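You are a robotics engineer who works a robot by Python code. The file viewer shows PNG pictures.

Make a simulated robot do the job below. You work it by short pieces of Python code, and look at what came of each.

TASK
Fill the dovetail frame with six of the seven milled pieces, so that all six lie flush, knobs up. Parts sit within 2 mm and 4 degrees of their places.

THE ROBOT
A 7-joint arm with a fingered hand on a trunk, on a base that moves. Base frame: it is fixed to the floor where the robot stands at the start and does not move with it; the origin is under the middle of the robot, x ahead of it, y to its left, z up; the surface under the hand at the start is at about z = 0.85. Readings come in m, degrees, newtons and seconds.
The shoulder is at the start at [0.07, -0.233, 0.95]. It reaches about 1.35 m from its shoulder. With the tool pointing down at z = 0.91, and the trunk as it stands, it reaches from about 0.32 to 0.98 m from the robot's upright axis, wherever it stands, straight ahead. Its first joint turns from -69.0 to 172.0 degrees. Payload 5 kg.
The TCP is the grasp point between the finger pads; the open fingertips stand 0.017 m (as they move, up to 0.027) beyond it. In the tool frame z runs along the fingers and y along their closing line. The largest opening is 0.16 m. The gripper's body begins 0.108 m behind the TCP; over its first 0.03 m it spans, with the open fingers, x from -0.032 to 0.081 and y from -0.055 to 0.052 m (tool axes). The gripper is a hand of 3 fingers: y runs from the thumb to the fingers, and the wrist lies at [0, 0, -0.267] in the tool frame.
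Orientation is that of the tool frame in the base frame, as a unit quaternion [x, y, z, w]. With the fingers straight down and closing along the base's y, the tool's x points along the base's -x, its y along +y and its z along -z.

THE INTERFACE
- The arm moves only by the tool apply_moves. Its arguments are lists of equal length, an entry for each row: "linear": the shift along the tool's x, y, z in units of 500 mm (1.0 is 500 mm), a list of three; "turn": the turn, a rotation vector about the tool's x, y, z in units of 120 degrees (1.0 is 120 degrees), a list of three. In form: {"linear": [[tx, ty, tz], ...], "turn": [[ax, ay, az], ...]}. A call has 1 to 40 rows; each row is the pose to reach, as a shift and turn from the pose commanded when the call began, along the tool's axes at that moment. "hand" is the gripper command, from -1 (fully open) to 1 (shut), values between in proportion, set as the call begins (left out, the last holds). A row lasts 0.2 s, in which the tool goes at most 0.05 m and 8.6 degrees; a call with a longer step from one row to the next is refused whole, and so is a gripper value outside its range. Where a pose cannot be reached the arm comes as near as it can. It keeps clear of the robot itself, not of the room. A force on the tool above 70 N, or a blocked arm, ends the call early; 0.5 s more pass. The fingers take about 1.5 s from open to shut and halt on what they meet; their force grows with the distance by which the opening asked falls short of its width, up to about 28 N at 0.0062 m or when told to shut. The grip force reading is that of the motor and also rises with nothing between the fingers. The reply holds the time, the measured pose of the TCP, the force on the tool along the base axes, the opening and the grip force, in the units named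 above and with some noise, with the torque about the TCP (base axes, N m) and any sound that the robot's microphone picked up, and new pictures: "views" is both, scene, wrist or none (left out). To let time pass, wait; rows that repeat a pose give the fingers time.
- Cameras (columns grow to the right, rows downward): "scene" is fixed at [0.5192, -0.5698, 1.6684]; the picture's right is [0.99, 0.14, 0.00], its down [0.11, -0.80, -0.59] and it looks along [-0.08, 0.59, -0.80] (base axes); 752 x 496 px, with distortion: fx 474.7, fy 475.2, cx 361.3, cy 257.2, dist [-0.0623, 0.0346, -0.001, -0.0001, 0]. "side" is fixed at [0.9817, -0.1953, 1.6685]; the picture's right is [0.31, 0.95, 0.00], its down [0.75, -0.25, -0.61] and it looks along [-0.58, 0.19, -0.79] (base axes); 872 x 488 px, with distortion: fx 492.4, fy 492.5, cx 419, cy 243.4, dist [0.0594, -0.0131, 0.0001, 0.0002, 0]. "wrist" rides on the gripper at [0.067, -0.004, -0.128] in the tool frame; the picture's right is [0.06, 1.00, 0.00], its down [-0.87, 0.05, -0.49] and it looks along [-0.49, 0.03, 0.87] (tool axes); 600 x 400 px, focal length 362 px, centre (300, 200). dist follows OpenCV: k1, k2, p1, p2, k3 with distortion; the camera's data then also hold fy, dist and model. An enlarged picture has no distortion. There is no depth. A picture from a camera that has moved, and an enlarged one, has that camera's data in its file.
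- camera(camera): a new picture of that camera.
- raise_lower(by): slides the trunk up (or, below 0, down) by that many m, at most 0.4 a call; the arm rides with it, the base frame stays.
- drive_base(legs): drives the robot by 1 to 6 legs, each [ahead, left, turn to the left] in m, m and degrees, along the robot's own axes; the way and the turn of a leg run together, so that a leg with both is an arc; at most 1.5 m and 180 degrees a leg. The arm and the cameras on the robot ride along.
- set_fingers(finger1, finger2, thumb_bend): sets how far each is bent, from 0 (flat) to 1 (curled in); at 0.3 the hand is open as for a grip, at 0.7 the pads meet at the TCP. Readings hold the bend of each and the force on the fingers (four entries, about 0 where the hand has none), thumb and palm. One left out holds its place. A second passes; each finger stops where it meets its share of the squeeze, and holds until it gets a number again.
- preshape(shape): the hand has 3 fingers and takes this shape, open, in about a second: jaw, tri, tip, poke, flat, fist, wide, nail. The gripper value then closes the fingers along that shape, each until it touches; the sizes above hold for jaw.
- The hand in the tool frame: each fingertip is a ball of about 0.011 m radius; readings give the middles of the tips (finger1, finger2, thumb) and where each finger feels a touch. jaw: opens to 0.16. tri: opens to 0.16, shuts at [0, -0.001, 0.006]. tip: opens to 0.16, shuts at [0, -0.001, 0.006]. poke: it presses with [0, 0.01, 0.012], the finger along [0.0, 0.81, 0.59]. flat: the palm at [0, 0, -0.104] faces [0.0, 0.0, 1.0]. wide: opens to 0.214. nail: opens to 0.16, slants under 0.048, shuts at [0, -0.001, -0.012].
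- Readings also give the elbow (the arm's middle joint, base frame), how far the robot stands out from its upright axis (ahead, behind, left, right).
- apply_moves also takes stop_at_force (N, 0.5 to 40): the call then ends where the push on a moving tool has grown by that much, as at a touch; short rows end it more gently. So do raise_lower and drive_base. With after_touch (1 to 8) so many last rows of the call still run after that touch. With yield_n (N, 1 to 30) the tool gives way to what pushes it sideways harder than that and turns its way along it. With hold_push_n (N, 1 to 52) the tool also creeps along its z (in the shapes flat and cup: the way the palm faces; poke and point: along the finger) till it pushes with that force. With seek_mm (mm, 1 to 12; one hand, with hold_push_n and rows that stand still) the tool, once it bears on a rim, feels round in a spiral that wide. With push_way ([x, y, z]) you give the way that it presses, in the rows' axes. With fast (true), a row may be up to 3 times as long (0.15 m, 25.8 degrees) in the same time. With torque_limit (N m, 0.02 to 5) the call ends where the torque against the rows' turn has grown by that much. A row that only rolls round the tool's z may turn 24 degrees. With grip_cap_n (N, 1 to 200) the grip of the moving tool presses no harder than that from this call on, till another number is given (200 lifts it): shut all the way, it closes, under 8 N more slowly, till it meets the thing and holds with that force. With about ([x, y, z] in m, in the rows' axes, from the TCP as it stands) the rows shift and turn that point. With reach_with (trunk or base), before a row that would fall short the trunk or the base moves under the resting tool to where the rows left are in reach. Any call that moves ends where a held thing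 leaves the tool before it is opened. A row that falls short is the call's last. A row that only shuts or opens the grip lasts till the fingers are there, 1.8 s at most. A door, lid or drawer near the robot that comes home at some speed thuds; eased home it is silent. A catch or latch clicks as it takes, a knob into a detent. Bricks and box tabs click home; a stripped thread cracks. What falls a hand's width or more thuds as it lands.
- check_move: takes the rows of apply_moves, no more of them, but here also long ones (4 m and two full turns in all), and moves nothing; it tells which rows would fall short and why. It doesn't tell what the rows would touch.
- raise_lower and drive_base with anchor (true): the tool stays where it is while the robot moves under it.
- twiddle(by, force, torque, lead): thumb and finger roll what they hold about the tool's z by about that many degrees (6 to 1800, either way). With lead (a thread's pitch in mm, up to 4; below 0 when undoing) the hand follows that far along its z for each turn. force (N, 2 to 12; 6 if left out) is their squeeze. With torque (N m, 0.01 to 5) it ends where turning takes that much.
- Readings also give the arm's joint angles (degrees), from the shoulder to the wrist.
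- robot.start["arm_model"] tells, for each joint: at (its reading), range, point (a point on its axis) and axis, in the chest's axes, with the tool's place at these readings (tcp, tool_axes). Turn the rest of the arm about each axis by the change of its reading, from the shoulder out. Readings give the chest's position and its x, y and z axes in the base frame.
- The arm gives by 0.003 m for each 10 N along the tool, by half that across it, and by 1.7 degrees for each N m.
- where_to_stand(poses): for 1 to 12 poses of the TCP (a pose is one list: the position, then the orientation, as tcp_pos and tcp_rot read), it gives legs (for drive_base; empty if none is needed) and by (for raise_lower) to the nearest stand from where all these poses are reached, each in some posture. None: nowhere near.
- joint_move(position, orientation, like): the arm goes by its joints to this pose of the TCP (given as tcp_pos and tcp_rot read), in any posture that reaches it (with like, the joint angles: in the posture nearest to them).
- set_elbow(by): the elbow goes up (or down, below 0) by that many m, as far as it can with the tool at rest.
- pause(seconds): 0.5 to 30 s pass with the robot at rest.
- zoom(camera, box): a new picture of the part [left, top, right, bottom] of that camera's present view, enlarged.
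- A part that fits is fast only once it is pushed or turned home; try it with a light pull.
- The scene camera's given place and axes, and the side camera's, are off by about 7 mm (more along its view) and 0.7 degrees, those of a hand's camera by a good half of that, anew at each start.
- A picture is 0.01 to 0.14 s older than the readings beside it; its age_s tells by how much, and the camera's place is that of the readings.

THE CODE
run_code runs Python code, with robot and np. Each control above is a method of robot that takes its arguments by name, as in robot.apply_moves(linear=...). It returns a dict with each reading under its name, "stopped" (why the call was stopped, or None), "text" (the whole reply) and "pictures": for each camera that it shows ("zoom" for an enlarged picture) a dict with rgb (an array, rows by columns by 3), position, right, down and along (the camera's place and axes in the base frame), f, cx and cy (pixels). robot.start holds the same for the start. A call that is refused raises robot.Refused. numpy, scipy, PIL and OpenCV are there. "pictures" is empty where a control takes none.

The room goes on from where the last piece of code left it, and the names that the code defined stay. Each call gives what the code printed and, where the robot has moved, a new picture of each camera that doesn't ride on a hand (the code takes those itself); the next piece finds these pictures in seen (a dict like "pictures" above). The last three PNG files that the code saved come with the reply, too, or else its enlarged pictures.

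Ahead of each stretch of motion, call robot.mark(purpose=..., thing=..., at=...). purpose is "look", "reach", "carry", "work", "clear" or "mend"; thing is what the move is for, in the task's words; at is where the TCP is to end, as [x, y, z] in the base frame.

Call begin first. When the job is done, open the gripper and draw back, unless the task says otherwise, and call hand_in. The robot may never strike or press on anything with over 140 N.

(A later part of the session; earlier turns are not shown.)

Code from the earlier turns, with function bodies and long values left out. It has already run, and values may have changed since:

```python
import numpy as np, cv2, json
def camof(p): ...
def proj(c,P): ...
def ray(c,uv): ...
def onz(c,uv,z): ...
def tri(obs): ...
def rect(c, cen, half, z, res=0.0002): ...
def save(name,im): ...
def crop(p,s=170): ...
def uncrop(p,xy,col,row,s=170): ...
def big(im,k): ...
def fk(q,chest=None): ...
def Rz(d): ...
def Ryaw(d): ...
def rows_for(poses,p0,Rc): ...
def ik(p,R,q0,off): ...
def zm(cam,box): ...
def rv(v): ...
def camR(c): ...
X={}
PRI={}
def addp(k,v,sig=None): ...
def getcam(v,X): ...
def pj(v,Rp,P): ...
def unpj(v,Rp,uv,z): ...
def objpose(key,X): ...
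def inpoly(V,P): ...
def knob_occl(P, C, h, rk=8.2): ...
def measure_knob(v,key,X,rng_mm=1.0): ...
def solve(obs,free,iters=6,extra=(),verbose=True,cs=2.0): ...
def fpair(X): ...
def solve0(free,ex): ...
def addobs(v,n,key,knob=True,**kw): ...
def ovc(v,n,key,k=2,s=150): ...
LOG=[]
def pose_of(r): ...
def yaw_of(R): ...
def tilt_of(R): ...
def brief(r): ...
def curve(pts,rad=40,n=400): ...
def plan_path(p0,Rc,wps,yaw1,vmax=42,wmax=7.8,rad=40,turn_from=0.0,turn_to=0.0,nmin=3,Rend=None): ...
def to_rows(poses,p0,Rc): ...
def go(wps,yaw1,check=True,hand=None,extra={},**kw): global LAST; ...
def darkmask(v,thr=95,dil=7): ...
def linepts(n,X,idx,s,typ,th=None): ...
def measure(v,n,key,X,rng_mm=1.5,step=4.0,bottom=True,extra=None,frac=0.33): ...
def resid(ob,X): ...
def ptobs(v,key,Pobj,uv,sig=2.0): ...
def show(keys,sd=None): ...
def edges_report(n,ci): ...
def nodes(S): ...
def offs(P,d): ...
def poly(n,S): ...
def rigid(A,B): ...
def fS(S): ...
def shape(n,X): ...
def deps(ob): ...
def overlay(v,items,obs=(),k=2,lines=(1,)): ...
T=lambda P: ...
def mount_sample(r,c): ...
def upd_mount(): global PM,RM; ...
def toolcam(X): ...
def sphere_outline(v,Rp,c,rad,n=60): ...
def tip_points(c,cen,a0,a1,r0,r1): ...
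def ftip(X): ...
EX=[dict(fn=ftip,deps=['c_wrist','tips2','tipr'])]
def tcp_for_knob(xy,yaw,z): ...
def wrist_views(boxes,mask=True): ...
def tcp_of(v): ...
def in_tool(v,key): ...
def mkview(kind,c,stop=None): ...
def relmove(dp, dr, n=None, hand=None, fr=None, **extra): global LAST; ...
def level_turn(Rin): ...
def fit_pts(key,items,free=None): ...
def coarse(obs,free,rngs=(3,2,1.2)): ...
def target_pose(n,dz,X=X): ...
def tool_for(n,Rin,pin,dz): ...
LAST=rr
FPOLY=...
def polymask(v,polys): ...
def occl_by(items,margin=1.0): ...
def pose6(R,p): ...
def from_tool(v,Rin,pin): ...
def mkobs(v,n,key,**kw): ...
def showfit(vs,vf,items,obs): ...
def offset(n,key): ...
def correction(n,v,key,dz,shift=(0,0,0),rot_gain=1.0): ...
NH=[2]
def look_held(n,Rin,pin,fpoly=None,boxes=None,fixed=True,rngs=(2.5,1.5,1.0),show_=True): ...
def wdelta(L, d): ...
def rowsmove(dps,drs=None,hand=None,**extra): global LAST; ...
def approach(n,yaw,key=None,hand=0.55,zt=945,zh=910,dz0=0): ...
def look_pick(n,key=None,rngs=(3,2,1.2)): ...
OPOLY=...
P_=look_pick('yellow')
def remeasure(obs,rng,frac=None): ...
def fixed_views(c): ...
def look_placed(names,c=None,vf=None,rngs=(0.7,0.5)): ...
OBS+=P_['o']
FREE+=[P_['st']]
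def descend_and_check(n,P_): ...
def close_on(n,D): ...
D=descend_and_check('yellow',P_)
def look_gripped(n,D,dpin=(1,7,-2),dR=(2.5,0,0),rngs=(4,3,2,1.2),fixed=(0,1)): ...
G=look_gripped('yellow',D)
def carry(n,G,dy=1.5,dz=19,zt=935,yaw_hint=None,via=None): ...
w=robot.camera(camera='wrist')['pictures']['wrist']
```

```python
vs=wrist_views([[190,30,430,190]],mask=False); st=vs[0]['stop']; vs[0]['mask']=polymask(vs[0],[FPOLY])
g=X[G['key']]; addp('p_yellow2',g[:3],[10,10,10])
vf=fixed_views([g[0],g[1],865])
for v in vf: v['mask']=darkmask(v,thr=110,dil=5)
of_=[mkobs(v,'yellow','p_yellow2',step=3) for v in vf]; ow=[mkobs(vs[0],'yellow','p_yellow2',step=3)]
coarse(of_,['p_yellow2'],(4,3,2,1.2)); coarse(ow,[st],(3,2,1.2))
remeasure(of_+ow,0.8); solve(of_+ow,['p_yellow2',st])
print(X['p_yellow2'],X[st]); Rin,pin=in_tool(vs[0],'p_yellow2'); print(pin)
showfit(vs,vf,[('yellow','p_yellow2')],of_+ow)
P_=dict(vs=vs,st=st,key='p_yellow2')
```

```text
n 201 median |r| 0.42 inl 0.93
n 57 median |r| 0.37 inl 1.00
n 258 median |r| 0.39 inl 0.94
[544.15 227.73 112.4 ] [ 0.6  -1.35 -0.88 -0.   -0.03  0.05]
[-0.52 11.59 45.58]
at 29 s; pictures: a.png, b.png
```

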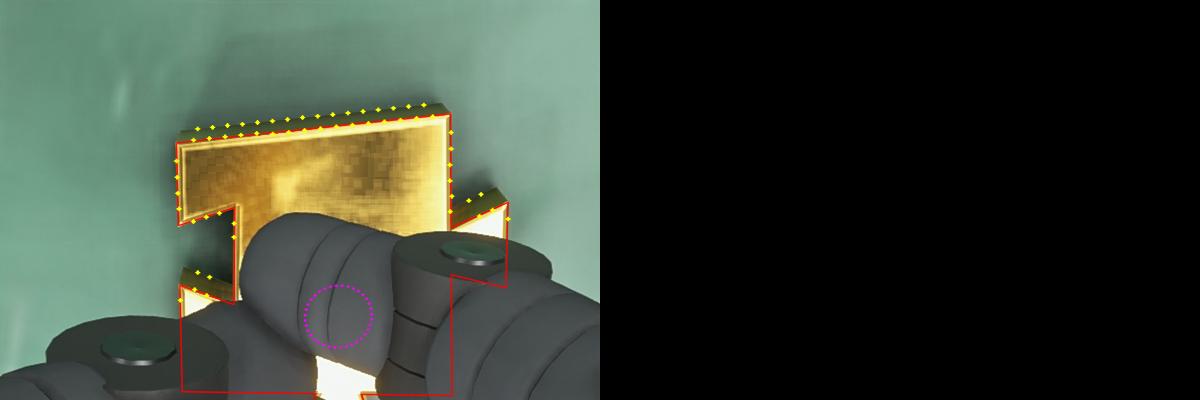

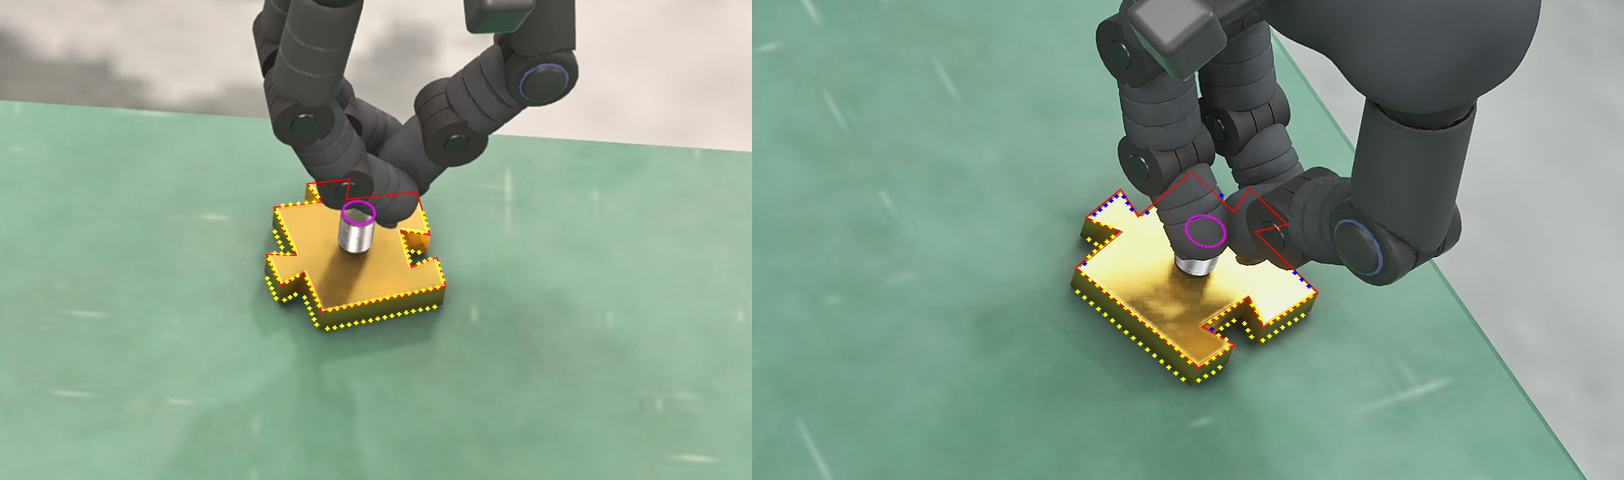

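```python
def check_at_knob(n,P_):
    vs=wrist_views([[180,50,420,210],[180,110,420,270]],mask=False); st=vs[0]['stop']; key=P_['key']
    for v in vs: v['mask']=polymask(v,[OPOLY[0]+[12,0],OPOLY[1]+[-14,0],OPOLY[0],OPOLY[1]])
    o=[]
    for v in vs: o+=[mkobs(v,n,key,step=3),dict(v=v,n=n,key=key,knob=True,M=np.zeros((0,7)))]
    coarse(o,[st],(3,2,1.2)); remeasure(o,0.8); solve(o,[st])
    Rin,pin=in_tool(vs[0],key); print('stop',X[st],'knob in tool',pin,Rin[:,2]*57.3)
    save('a.png',np.hstack([overlay(v,[(n,key)],o,k=1) for v in vs]))
    return dict(vs=vs,o=o,st=st,Rin=Rin,pin=pin,key=key)
tg=tcp_for_knob(X['p_yellow2'],103,880)
robot.mark(purpose='mend',thing='yellow piece',at=(tg/1000).tolist())
dp=pin-np.array([0,4.0,18.8])
rowsmove([[dp[0]*a,dp[1]*a,dp[2]*b] for a,b in ((.3,0),(.7,.04),(.95,.12),(1,.25),(1,.43),(1,.6),(1,.77),(1,.92),(1,1))],hand=0.66,stop_at_force=5)
D=check_at_knob('yellow',P_)
```

```text
t 30.7 p [544.6 227.8 882.5] yaw 103.24 tilt [0.05 0.25] F [0.2, -0.1, 0.1] T [0.0, 0.0, 0.02] w 0.0266 gf 0.0 stopped None
   tips [[14.8, 23.4, 6.0], [-14.8, 24.3, 6.7], [0.2, -25.1, 4.7]] ff [0.1, 0.0, 0.0, 0.0, 0.1, 0.0] q [136.1, -5.3, -118.0, 87.6, -58.6, 47.3, -9.0]
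    {"joints allow a turn about the tool's z of": [190.0, -130.0]}
n 103 median |r| 0.47 inl 0.95
n 102 median |r| 0.44 inl 0.96
stop [ 0.27  0.79  0.37 -0.04  0.01 -0.07] knob in tool [-0.03  1.52 20.49] [ -0.09   0.31 -57.3 ]
at 31 s; pictures: scene, side, a.png
```

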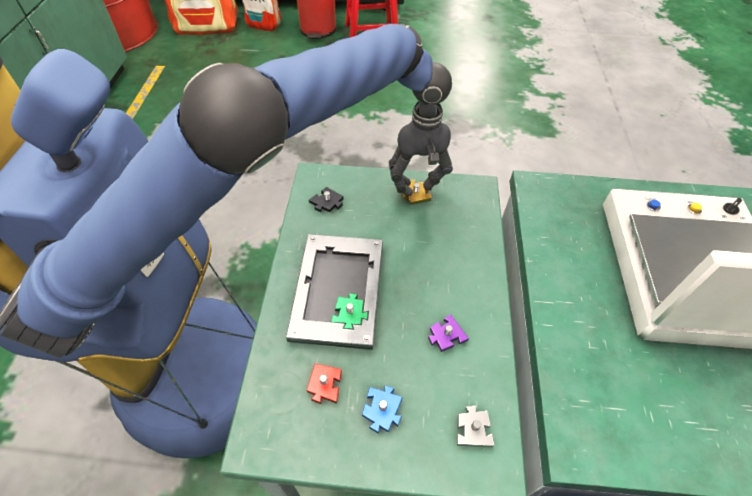

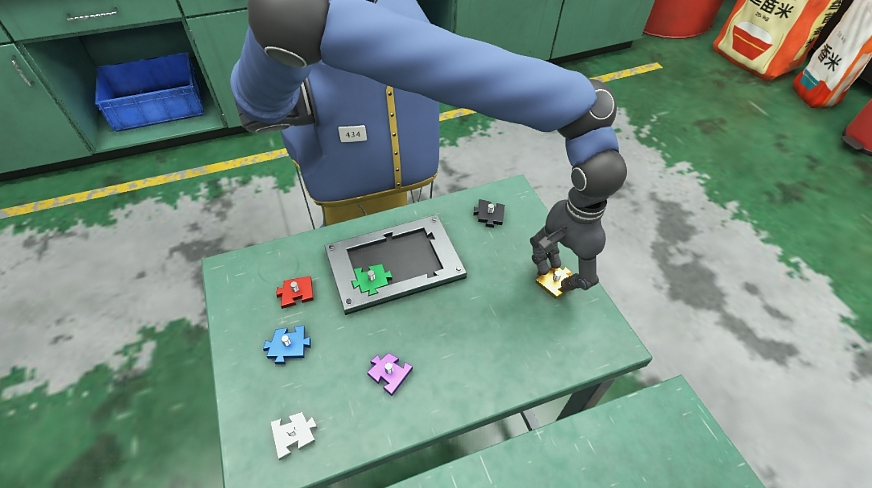

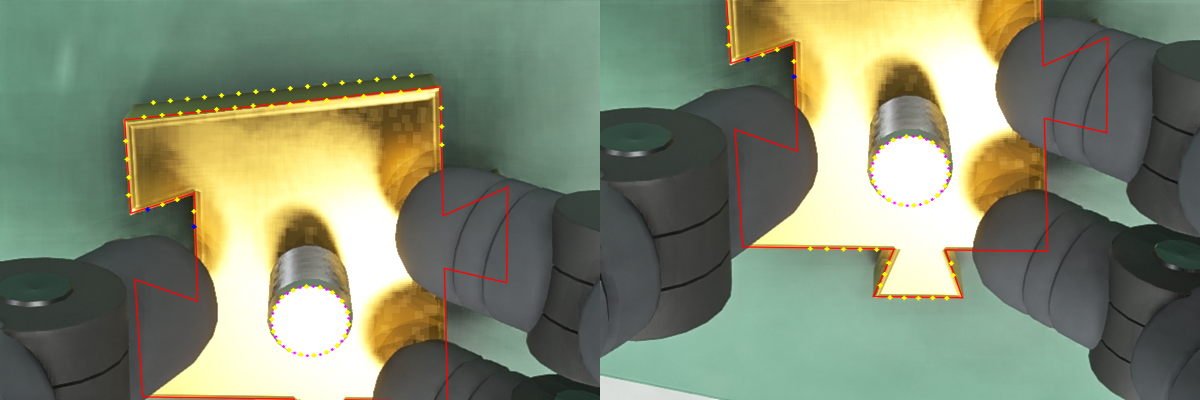

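```python
def close_on(n,D,final=16.3,ky=3.0):
    pin=D['pin']; assert abs(pin[0])<3.5 and abs(pin[1]-3.5)<4 and 17<pin[2]<23.5, pin
    d1=max(pin[2]-19.2,0); d2=pin[2]-final
    xy=np.array([pin[0],pin[1]-ky])*0.6
    zs_=[d1*.6,d1,d1+(d2-d1)*.1,d1+(d2-d1)*.3,d1+(d2-d1)*.6,d1+(d2-d1)*.85,d2,d2,d2]
    rowsmove([[xy[0],xy[1],z] for z in zs_],hand=1,grip_cap_n=20)
close_on('yellow',D)
D['pin']=np.array([0,3,18.5])
G=look_gripped('yellow',D)
```

```text
t 32.9 p [544.9 228.6 878.3] yaw 103.24 tilt [0.14 0.18] F [1.3, -0.1, 0.7] T [-0.01, -0.04, -0.03] w 0.0 gf 15.9 stopped None
   tips [[14.9, 3.5, 3.6], [-14.7, 2.4, 4.3], [0.1, -6.7, 1.9]] ff [7.4, 0.1, 0.1, 0.1, 13.7, 0.0] q [135.8, -5.3, -118.0, 87.6, -58.4, 46.8, -8.9]
    {'mean force': [1.53, 0.18, 1.29], 'touch': [[0.0063, 0.0068, 0.0007], None, [0.0002, -0.0014, 0.0064]], "joints allow a turn about the tool's z of": [190.0, -120.0]}
n 196 median |r| 0.74 inl 0.90
n 197 median |r| 0.35 inl 0.94
n 197 median |r| 0.38 inl 0.96
[537.   226.31 112.78 862.29   0.17   0.13] [0.04 0.07 0.11 0.09 0.16 0.16] 
 in hand [-0.17 10.56 15.89] [  0.05   0.13 -57.3 ] stop [ 0.9   0.6   0.04 -0.03  0.05 -0.06]
at 33 s; pictures: scene, side, a.png, b.png
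```

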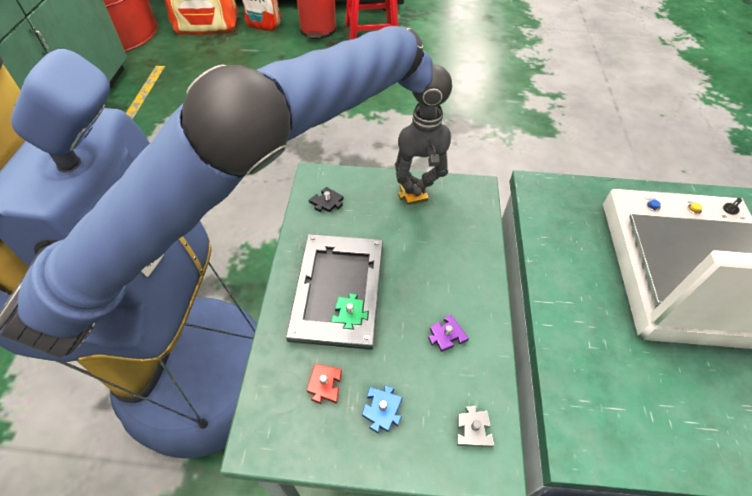

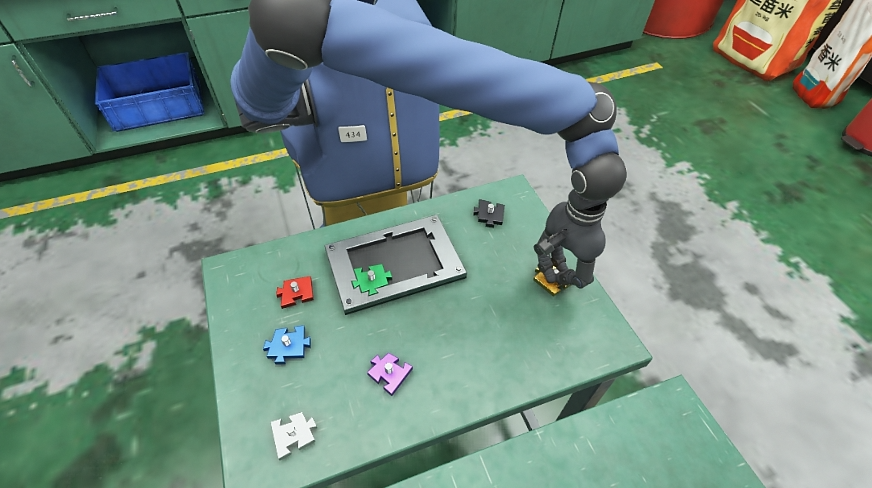

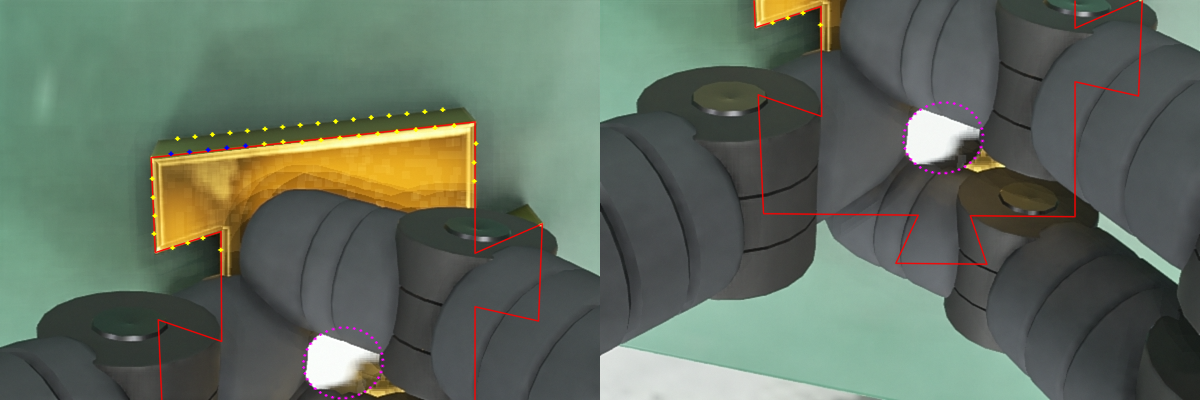

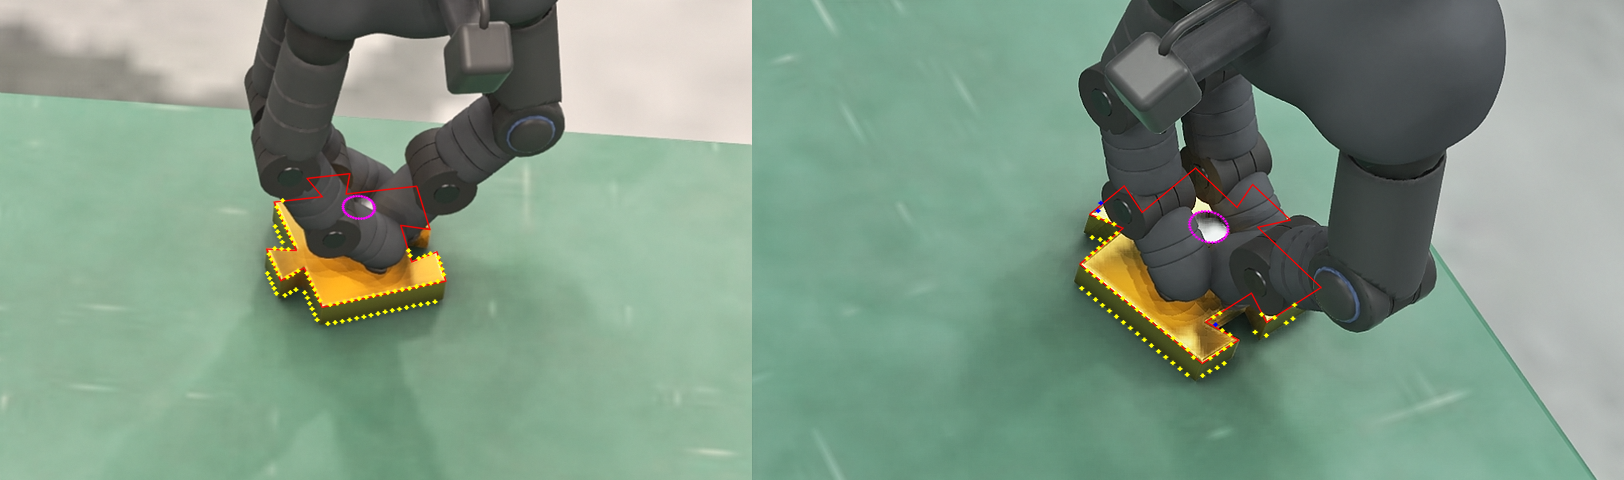

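```python
def carry(n,G,dy=1.5,dz=19,zt=932,yaw_hint=None,via=None):
    global LAST
    Rt,pt=tool_for(n,G['Rin'],G['pin']+[0,dy,0],dz); y1=yaw_of(Rt)
    if yaw_hint is not None: y1+=360*round((yaw_hint-y1)/360)
    print(pt,y1,tilt_of(Rt)); p0,Rc=pose_of(LAST)
    robot.mark(purpose='carry',thing=n+' piece',at=((pt-[0,0,dz])/1000).tolist())
    p1=p0+[0,0,8]
    poses=[(p0+[0,0,2],Rc),(p1,Rc)]+plan_path(p1,Rc,[np.r_[p0[:2],zt]]+(via or [])+[np.r_[pt[:2],zt],pt],y1,Rend=Rt,rad=30,vmax=30,wmax=7.5,turn_from=15,turn_to=15)
    poses.append(poses[-1])
    lin,tr=to_rows(poses,p0,Rc); c=robot.check_move(linear=lin,turn=tr)['text']
    if not c.startswith('every row'): raise RuntimeError(c)
    LAST=robot.apply_moves(linear=lin,turn=tr); LOG.append(LAST); print('rows',len(lin)); brief(LAST)
carry('yellow',G)
w=robot.camera(camera='wrist')['pictures']['wrist']; save('w.png',big(w['rgb'],2))
```

```text
[373.26 -14.58 904.92] -8.265530662171571 [0.13 0.03]
rows 21
t 37.4 p [373.5 -15.2 906. ] yaw -8.49 tilt [-0.01 -0.11] F [0.7, 0.3, -0.3] T [0.0, -0.02, -0.02] w 0.0 gf 20.0 stopped None
   tips [[14.9, 2.6, 4.3], [-14.7, 2.4, 4.3], [0.1, -5.1, 2.1]] ff [0.0, 0.0, 0.0, 0.0, 0.0, 0.0] q [139.4, 24.4, -105.2, 124.7, -68.4, 39.8, 109.9]
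    {"joints allow a turn about the tool's z of": [60.0, -290.0]}
at 37 s; pictures: scene, side, w.png
```

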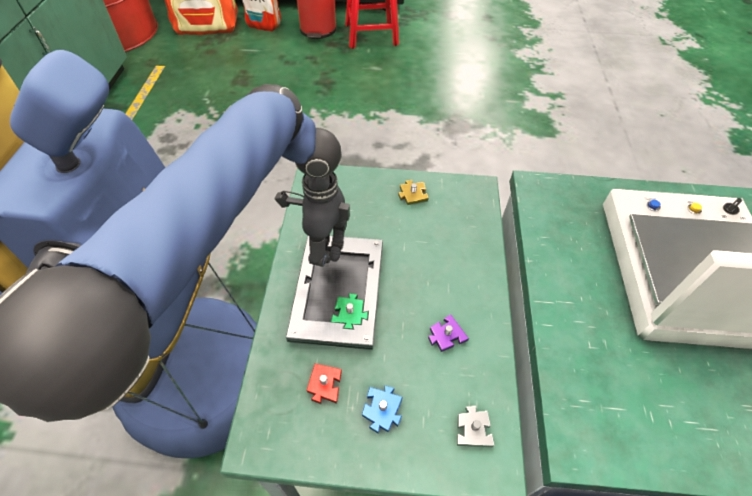

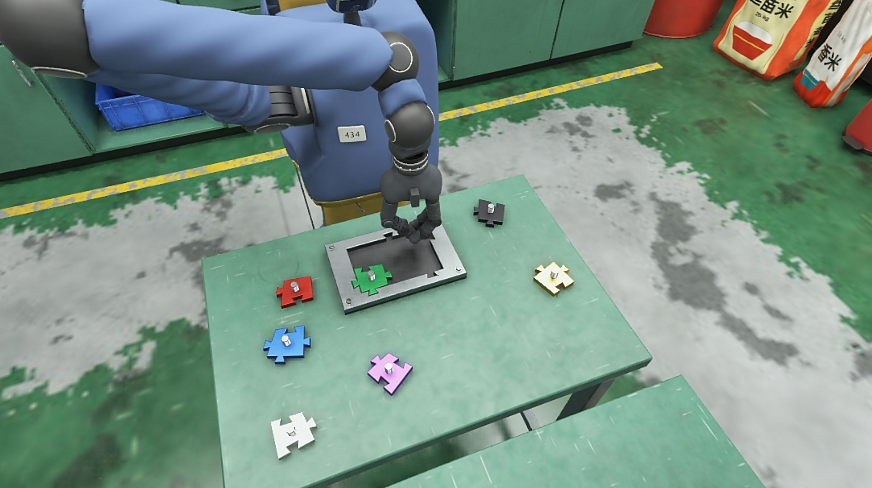

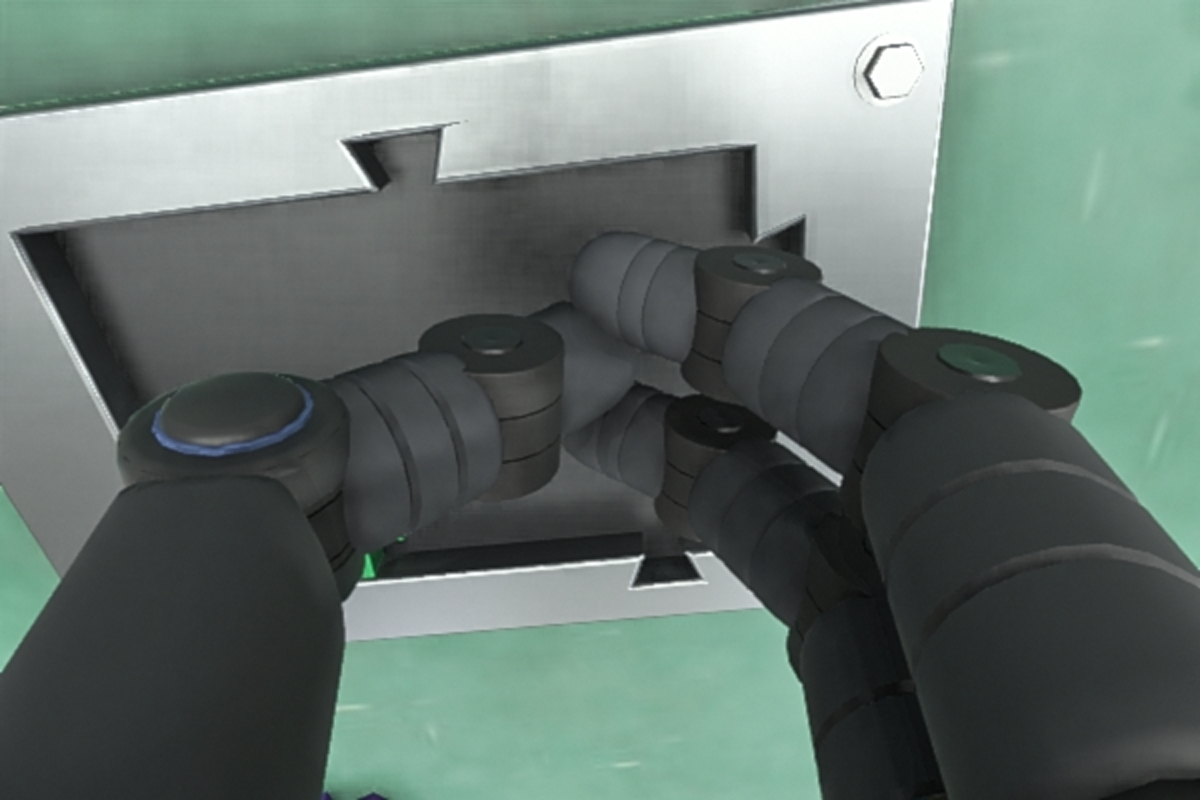

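```python
tg=tcp_for_knob(X['p_black'],0,908); p0,_=pose_of(LAST)
robot.mark(purpose='reach',thing='black piece',at=[tg[0]/1000,tg[1]/1000,0.881])
go([(p0+tg)/2+[0,0,22],tg],0,rad=90,hand=0.55)
P_=look_pick('black')
```

```text
rows 7
t 39.2 p [340.4 170.7 906.8] yaw -0.11 tilt [0.11 0.11] F [-0.3, -0.2, -0.4] T [0.0, 0.01, 0.02] w 0.0353 gf 0.1 stopped None
   tips [[15.0, 27.7, 7.4], [-15.4, 28.0, 6.7], [0.0, -29.9, 4.9]] ff [0.0, 0.1, 0.0, 0.0, 0.0, 0.0] q [137.7, 6.4, -99.2, 114.7, -64.0, 40.9, 113.8]
    {"joints allow a turn about the tool's z of": [60.0, -300.0]}
n 118 median |r| 0.59 inl 0.88
n 118 median |r| 0.59 inl 0.86
stop [ 0.96  1.5  -1.06  0.18 -0.13  0.15] knob in tool [ 1.63  4.42 44.02] [  0.03   0.28 -57.3 ]
at 39 s; pictures: scene, side, w.png, a.png
```

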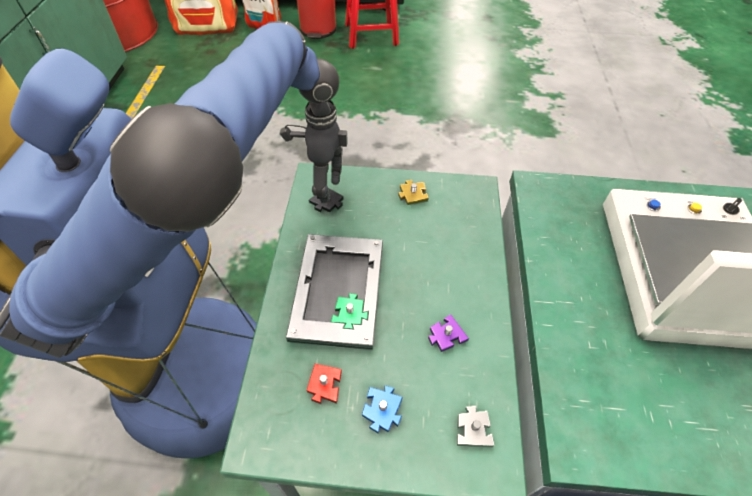

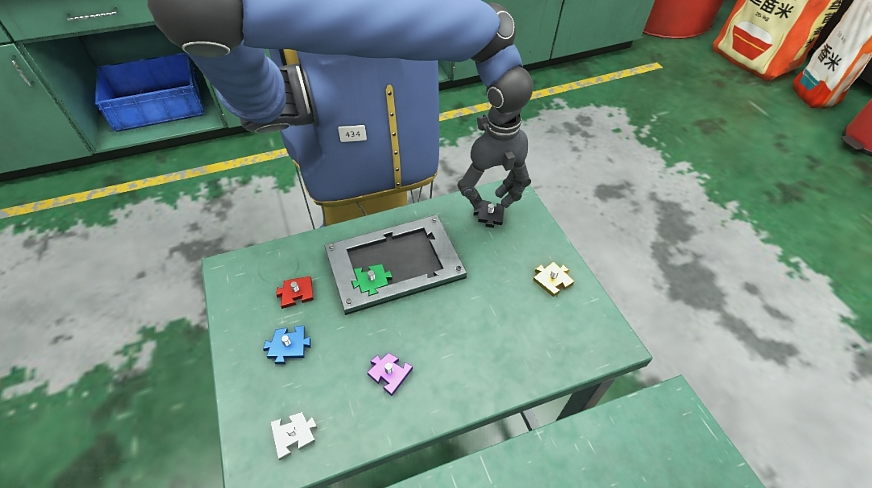

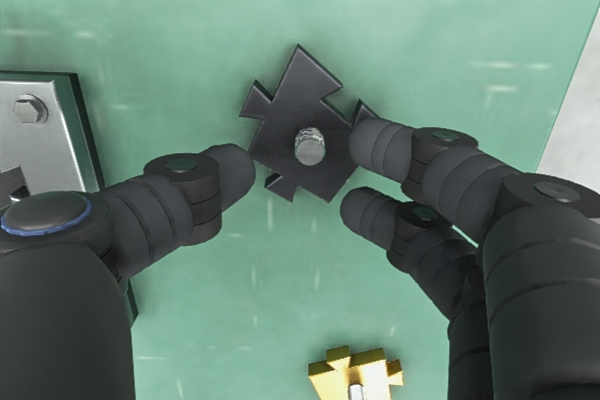

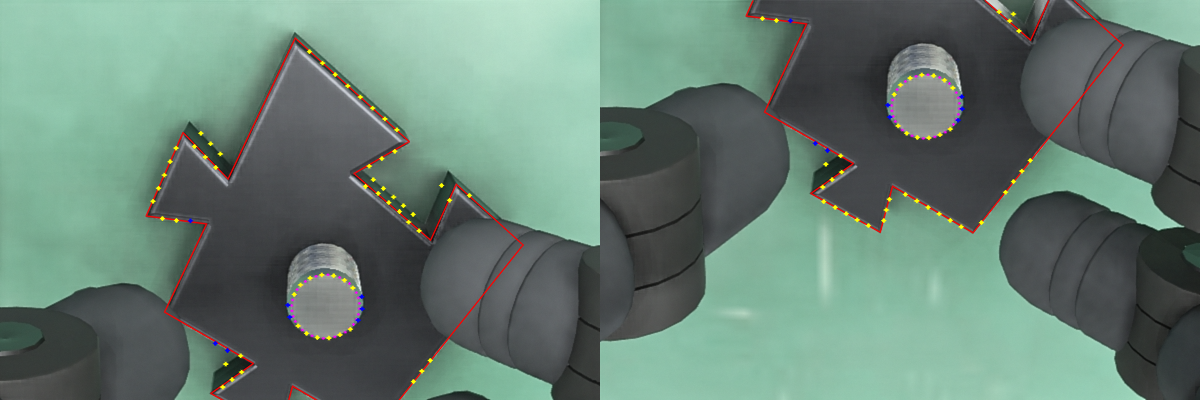

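```python
def add_pick_to_BA(n,P_):
    global OBS,FREE
    OBS+=P_['o']; FREE+=[k for k in (P_['st'],P_['key']) if k not in FREE]
    for rg in (1.0,0.8):
        remeasure([o for o in OBS if o['n']==n],rg); sd=solve(OBS,FREE,extra=EX,iters=4)
    show(['c_wrist',P_['st'],'ztop','p_frame',P_['key'],'k_'+n],sd)
    Rin,pin=in_tool(P_['vs'][0],P_['key']); print(pin,Rin[:,2]*57.3)
    save('c.png',np.hstack([overlay(v,[(n,P_['key'])],OBS,k=1) for v in P_['vs']]))
def descend(n,P_,ky=7.0,depth=18.8):
    Rin,pin=in_tool(P_['vs'][0],P_['key']); dp=pin-np.array([0,ky,depth]); print('dp',dp)
    rowsmove([[dp[0]*a,dp[1]*a,dp[2]*b] for a,b in ((.5,.15),(.9,.34),(1,.53),(1,.72),(1,.88),(1,.97),(1,1),(1,1))],hand=0.66,stop_at_force=5)
    return check_at_knob(n,P_)
add_pick_to_BA('black',P_)
D=descend('black',P_)
```

```text
n 3430 median |r| 0.52 inl 0.93
n 3431 median |r| 0.52 inl 0.94
c_wrist [-0.61  2.2   2.12  0.04  0.04 -0.04] [0.29 0.28 0.78 0.06 0.07 0.09]
s18 [ 0.62  0.79 -0.87  0.16 -0.08  0.08] [0.4  0.41 0.26 0.09 0.09 0.07]
ztop [862.47] [0.78]
p_frame [401.8  -61.85   1.58 870.28] [0.43 0.45 0.09 0.78]
p_black [339.44 175.82 -29.66] [0.4  0.46 0.11]
k_black [30.68 53.57] [0.06 0.09]
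[ 1.65  4.54 43.99] [  0.08   0.26 -57.3 ]
dp [ 1.65 -2.46 25.19]
t 41.7 p [340.2 172.7 880.3] yaw -0.11 tilt [0.23 0.11] F [-0.3, -0.1, -0.6] T [0.01, 0.01, -0.02] w 0.0266 gf 0.1 stopped None
   tips [[15.1, 23.9, 5.8], [-14.9, 23.7, 5.9], [-0.3, -24.6, 5.3]] ff [0.0, 0.1, 0.0, 0.0, 0.1, 0.0] q [135.7, 6.0, -99.5, 116.0, -63.4, 38.3, 115.1]
    {"joints allow a turn about the tool's z of": [60.0, -300.0]}
n 89 median |r| 0.46 inl 0.97
n 91 median |r| 0.35 inl 0.93
stop [ 1.04  0.6  -1.12 -0.01 -0.15 -0.04] knob in tool [ 0.91  3.64 18.7 ] [  0.13   0.1  -57.3 ]
at 42 s; pictures: scene, side, c.png, a.png
```

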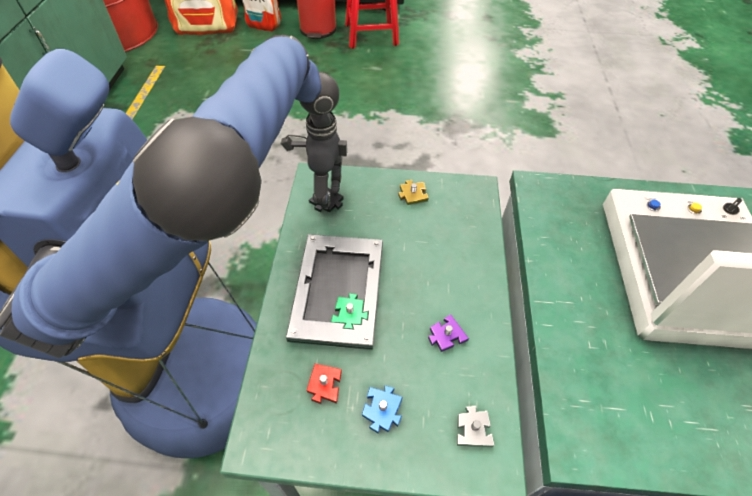

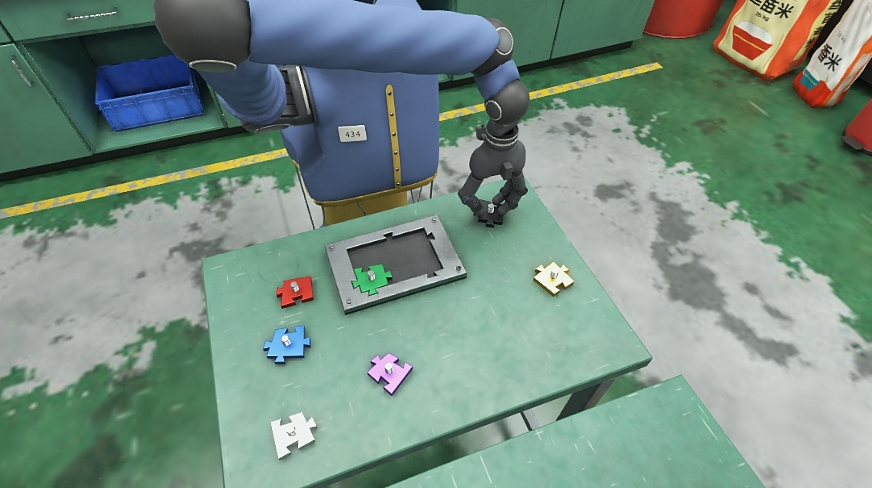

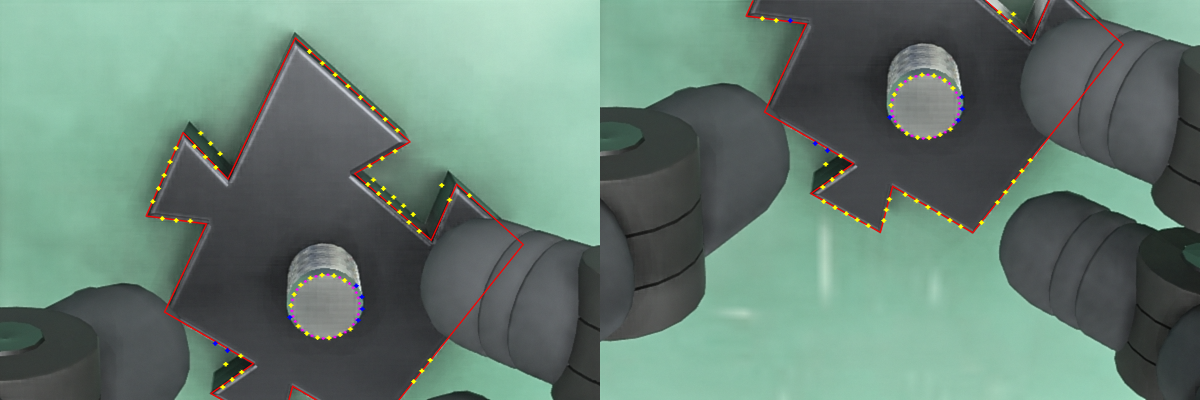

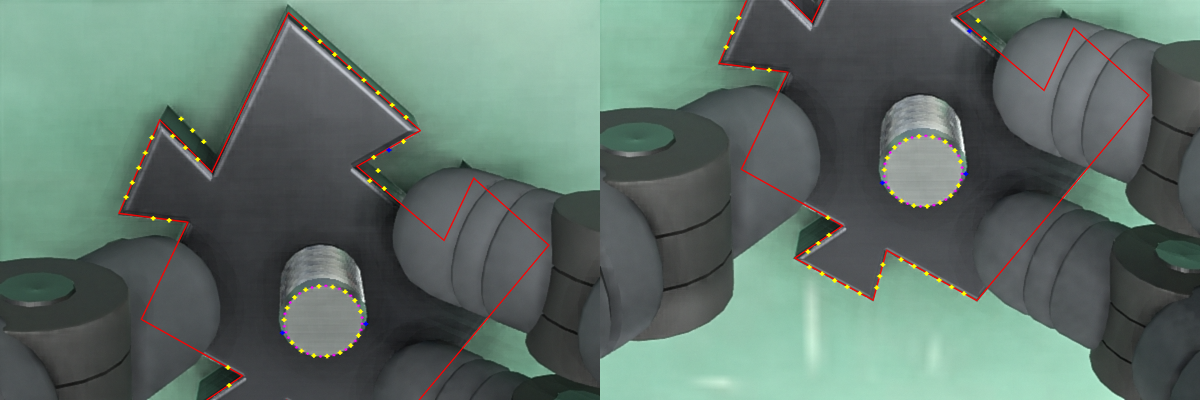

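```python
LAST=robot.set_fingers(finger1=0.707,finger2=0.707,thumb_bend=0.712); LOG.append(LAST); brief(LAST); print(LAST['bend'])
zw=zm('wrist',[210,70,420,260]); save('a.png',big(zw['rgb'],2))
```

```text
t 43.0 p [339.9 170.8 881.2] yaw -0.11 tilt [0.23 0.11] F [0.3, 0.3, -0.4] T [0.01, -0.02, 0.0] w 0.0095 gf 7.6 stopped None
   tips [[15.5, 9.2, 6.8], [-15.1, 10.0, 6.8], [-0.4, -9.5, 4.4]] ff [5.3, 4.4, 0.1, 0.1, 5.3, 0.0] q [135.7, 6.0, -99.4, 116.1, -63.4, 38.2, 115.2]
    {'mean force': [0.09, -0.22, 0.03], 'touch': [[0.0068, 0.0087, 0.0082], [-0.0075, 0.0083, 0.0064], [0.001, 0.0014, 0.0047]]}
[0.7, 0.7, 0.71]
at 43 s; pictures: scene, side, a.png
```

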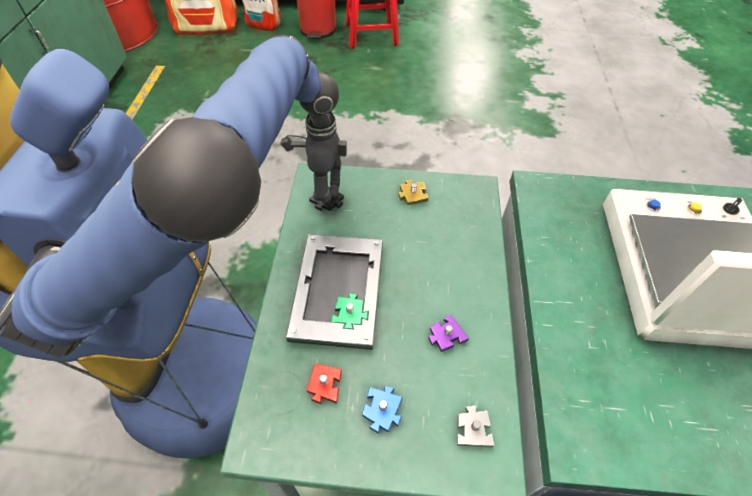

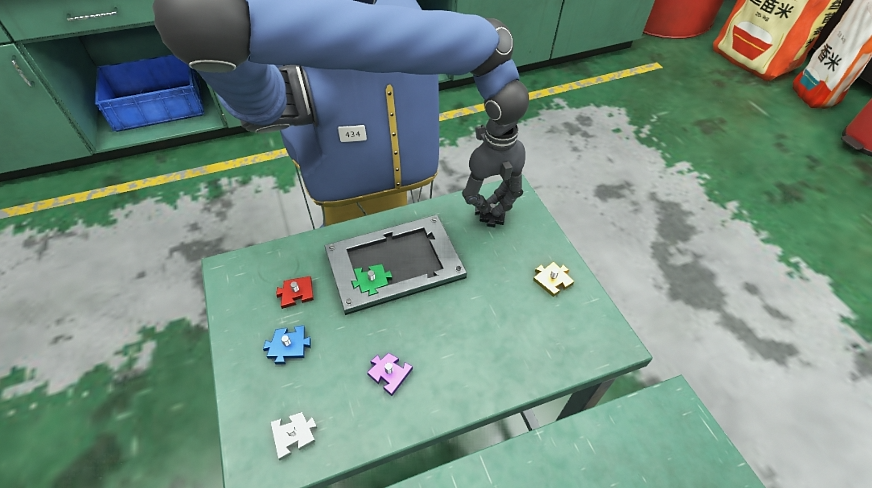

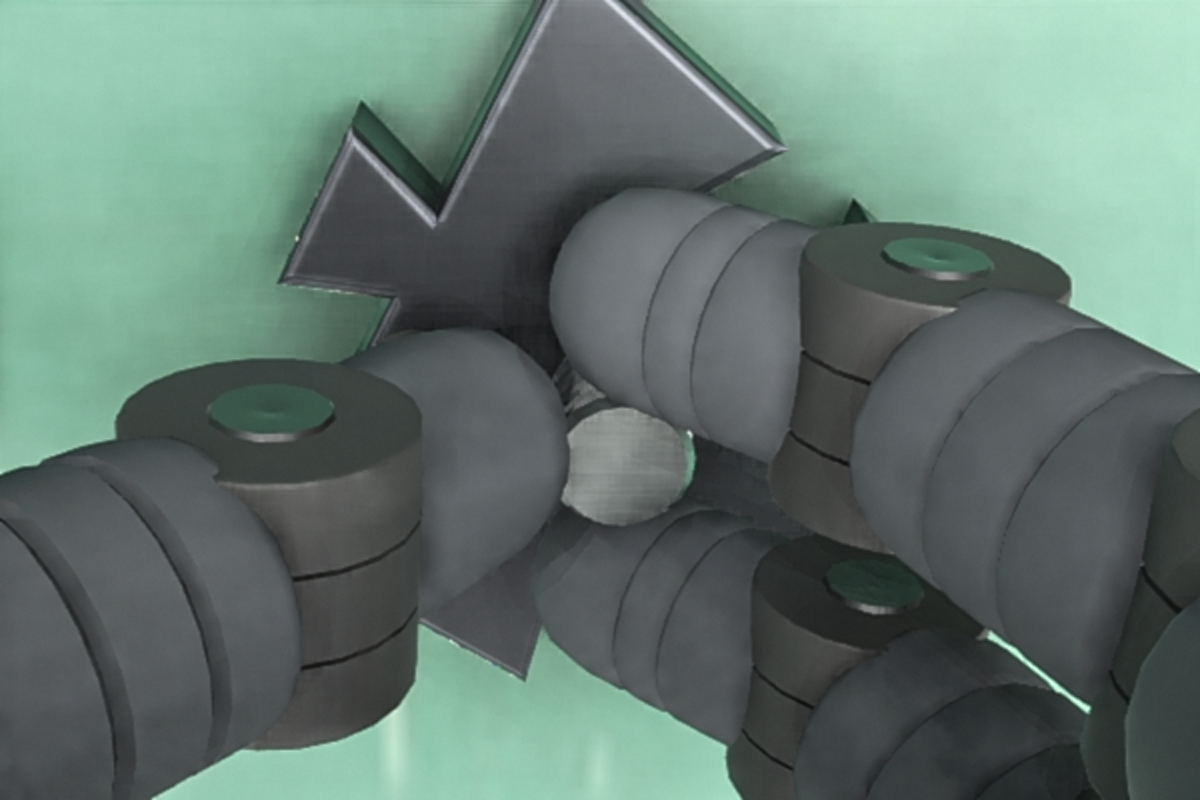

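```python
cv_=lambda P:(np.array(P,float)-[600,400])/4.21+[315,165]
A_=cv_([(0,465),(45,450),(108,428),(112,396),(168,360),(270,348),(345,351),(380,331),(460,319),(530,341),(546,355),(540,290),(556,226),(608,186),(680,178),(760,201),(820,218),(930,211),(1042,236),(1082,296),(1200,360)])
B_=cv_([(750,755),(618,695),(541,638),(524,590),(528,555),(434,610),(424,694),(344,749),(250,760)])
FPOLY=np.vstack([[(0,318),(42,245),(45,212),(68,188),(120,180),(160,184)],A_,[(480,160),(520,163),(556,186),(558,208),(600,255),(600,400),(424,400),(408,322),(380,297),(352,270)],B_,[(180,281),(176,296),(168,307),(160,400),(0,400)]])
w=robot.camera(camera='wrist')['pictures']['wrist']; im=big(w['rgb'],2); cv2.polylines(im,[np.round(FPOLY*2).astype(np.int32)],True,(255,0,0),1); save('w.png',im)
def look_gripped(n,D,rngs=(4,3,2,1.2),fixed=(0,1)):
    vs=wrist_views([[190,30,430,190],[190,130,430,290]],mask=False); st=vs[0]['stop']; X[st][:]=X[D['st']]; PRI[st]=(X[st].copy(),PRI[st][1])
    for v in vs: v['mask']=polymask(v,[FPOLY])
    NH[0]+=1; key='h%d'%NH[0]
    pin=np.array([0.0,8.0,D['pin'][2]]); addp(key,from_tool(vs[0],D['Rin'],pin),[10,10,10,5,5,5])
    vf=fixed_views(objpose(key,X)[1])
    for v in vf: v['mask']=hand_mask(v,vs[0]) if n=='black' else darkmask(v,thr=110,dil=5)
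    op=[mkobs(v,n,key,step=3) for v in vs+[vf[i] for i in fixed]]
    coarse(op,[key],rngs)
    for rg in (1.0,0.8): remeasure(op,rg); sd=solve(op,[key,st])
    Rin,pin=in_tool(vs[0],key); print(X[key],sd[key],'\n in hand',pin,Rin[:,2]*57.3,'stop',X[st])
    showfit(vs,vf,[(n,key)],op)
    return dict(vs=vs,vf=vf,key=key,Rin=Rin,pin=pin,op=op,st=st)
CAPS=[((15,9.5,6),(15,31,-14),11.5),((15,31,-14),(15,43,-45),14.5),((15,43,-45),(15,40,-104),15),((-15,9.5,6),(-15,31,-14),11.5),((-15,31,-14),(-15,43,-45),14.5),((-15,43,-45),(-15,40,-104),15),
      ((0,-9.5,4),(0,-26,-6),13),((0,-26,-6),(0,-52,-32),18),((0,-52,-32),(0,-40,-104),19),((0,0,-135),(0,0,-150),52),((0,0,-150),(0,0,-300),40),((67,-4,-128),(80,-4,-140),22),((70,-4,-140),(20,0,-160),12)]
def hand_mask(v,vw):
    Rc,pc=getcam(vw,X); Rt,pt=toolcam(X); Rw=Rc@Rt.T; pw=pc-Rw@pt; Rp=getcam(v,X)
    m=np.zeros(v['img'].shape[:2],np.uint8)
    for a,b,r_ in CAPS:
        for t in np.linspace(0,1,12):
            P=pw+Rw@(np.array(a)*(1-t)+np.array(b)*t); u=pj(v,Rp,P); cv2.circle(m,tuple(np.round(u).astype(int).tolist()),int(r_*v['cam']['f']/((P-Rp[1])@Rp[0][:,2])),1,-1)
    return m>0
G=look_gripped('black',D)
```

```text
n 123 median |r| 0.66 inl 0.92
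n 132 median |r| 0.54 inl 0.94
n 134 median |r| 0.52 inl 0.93
[339.82 179.36 -29.9  862.54  -0.2    0.62] [0.07 0.08 0.09 0.12 0.2  0.13] 
 in hand [ 1.07  7.63 17.2 ] [ -0.62   0.44 -57.3 ] stop [ 1.64 -0.15 -1.76 -0.05 -0.2  -0.15]
at 43 s; pictures: w.png, a.png, b.png
```

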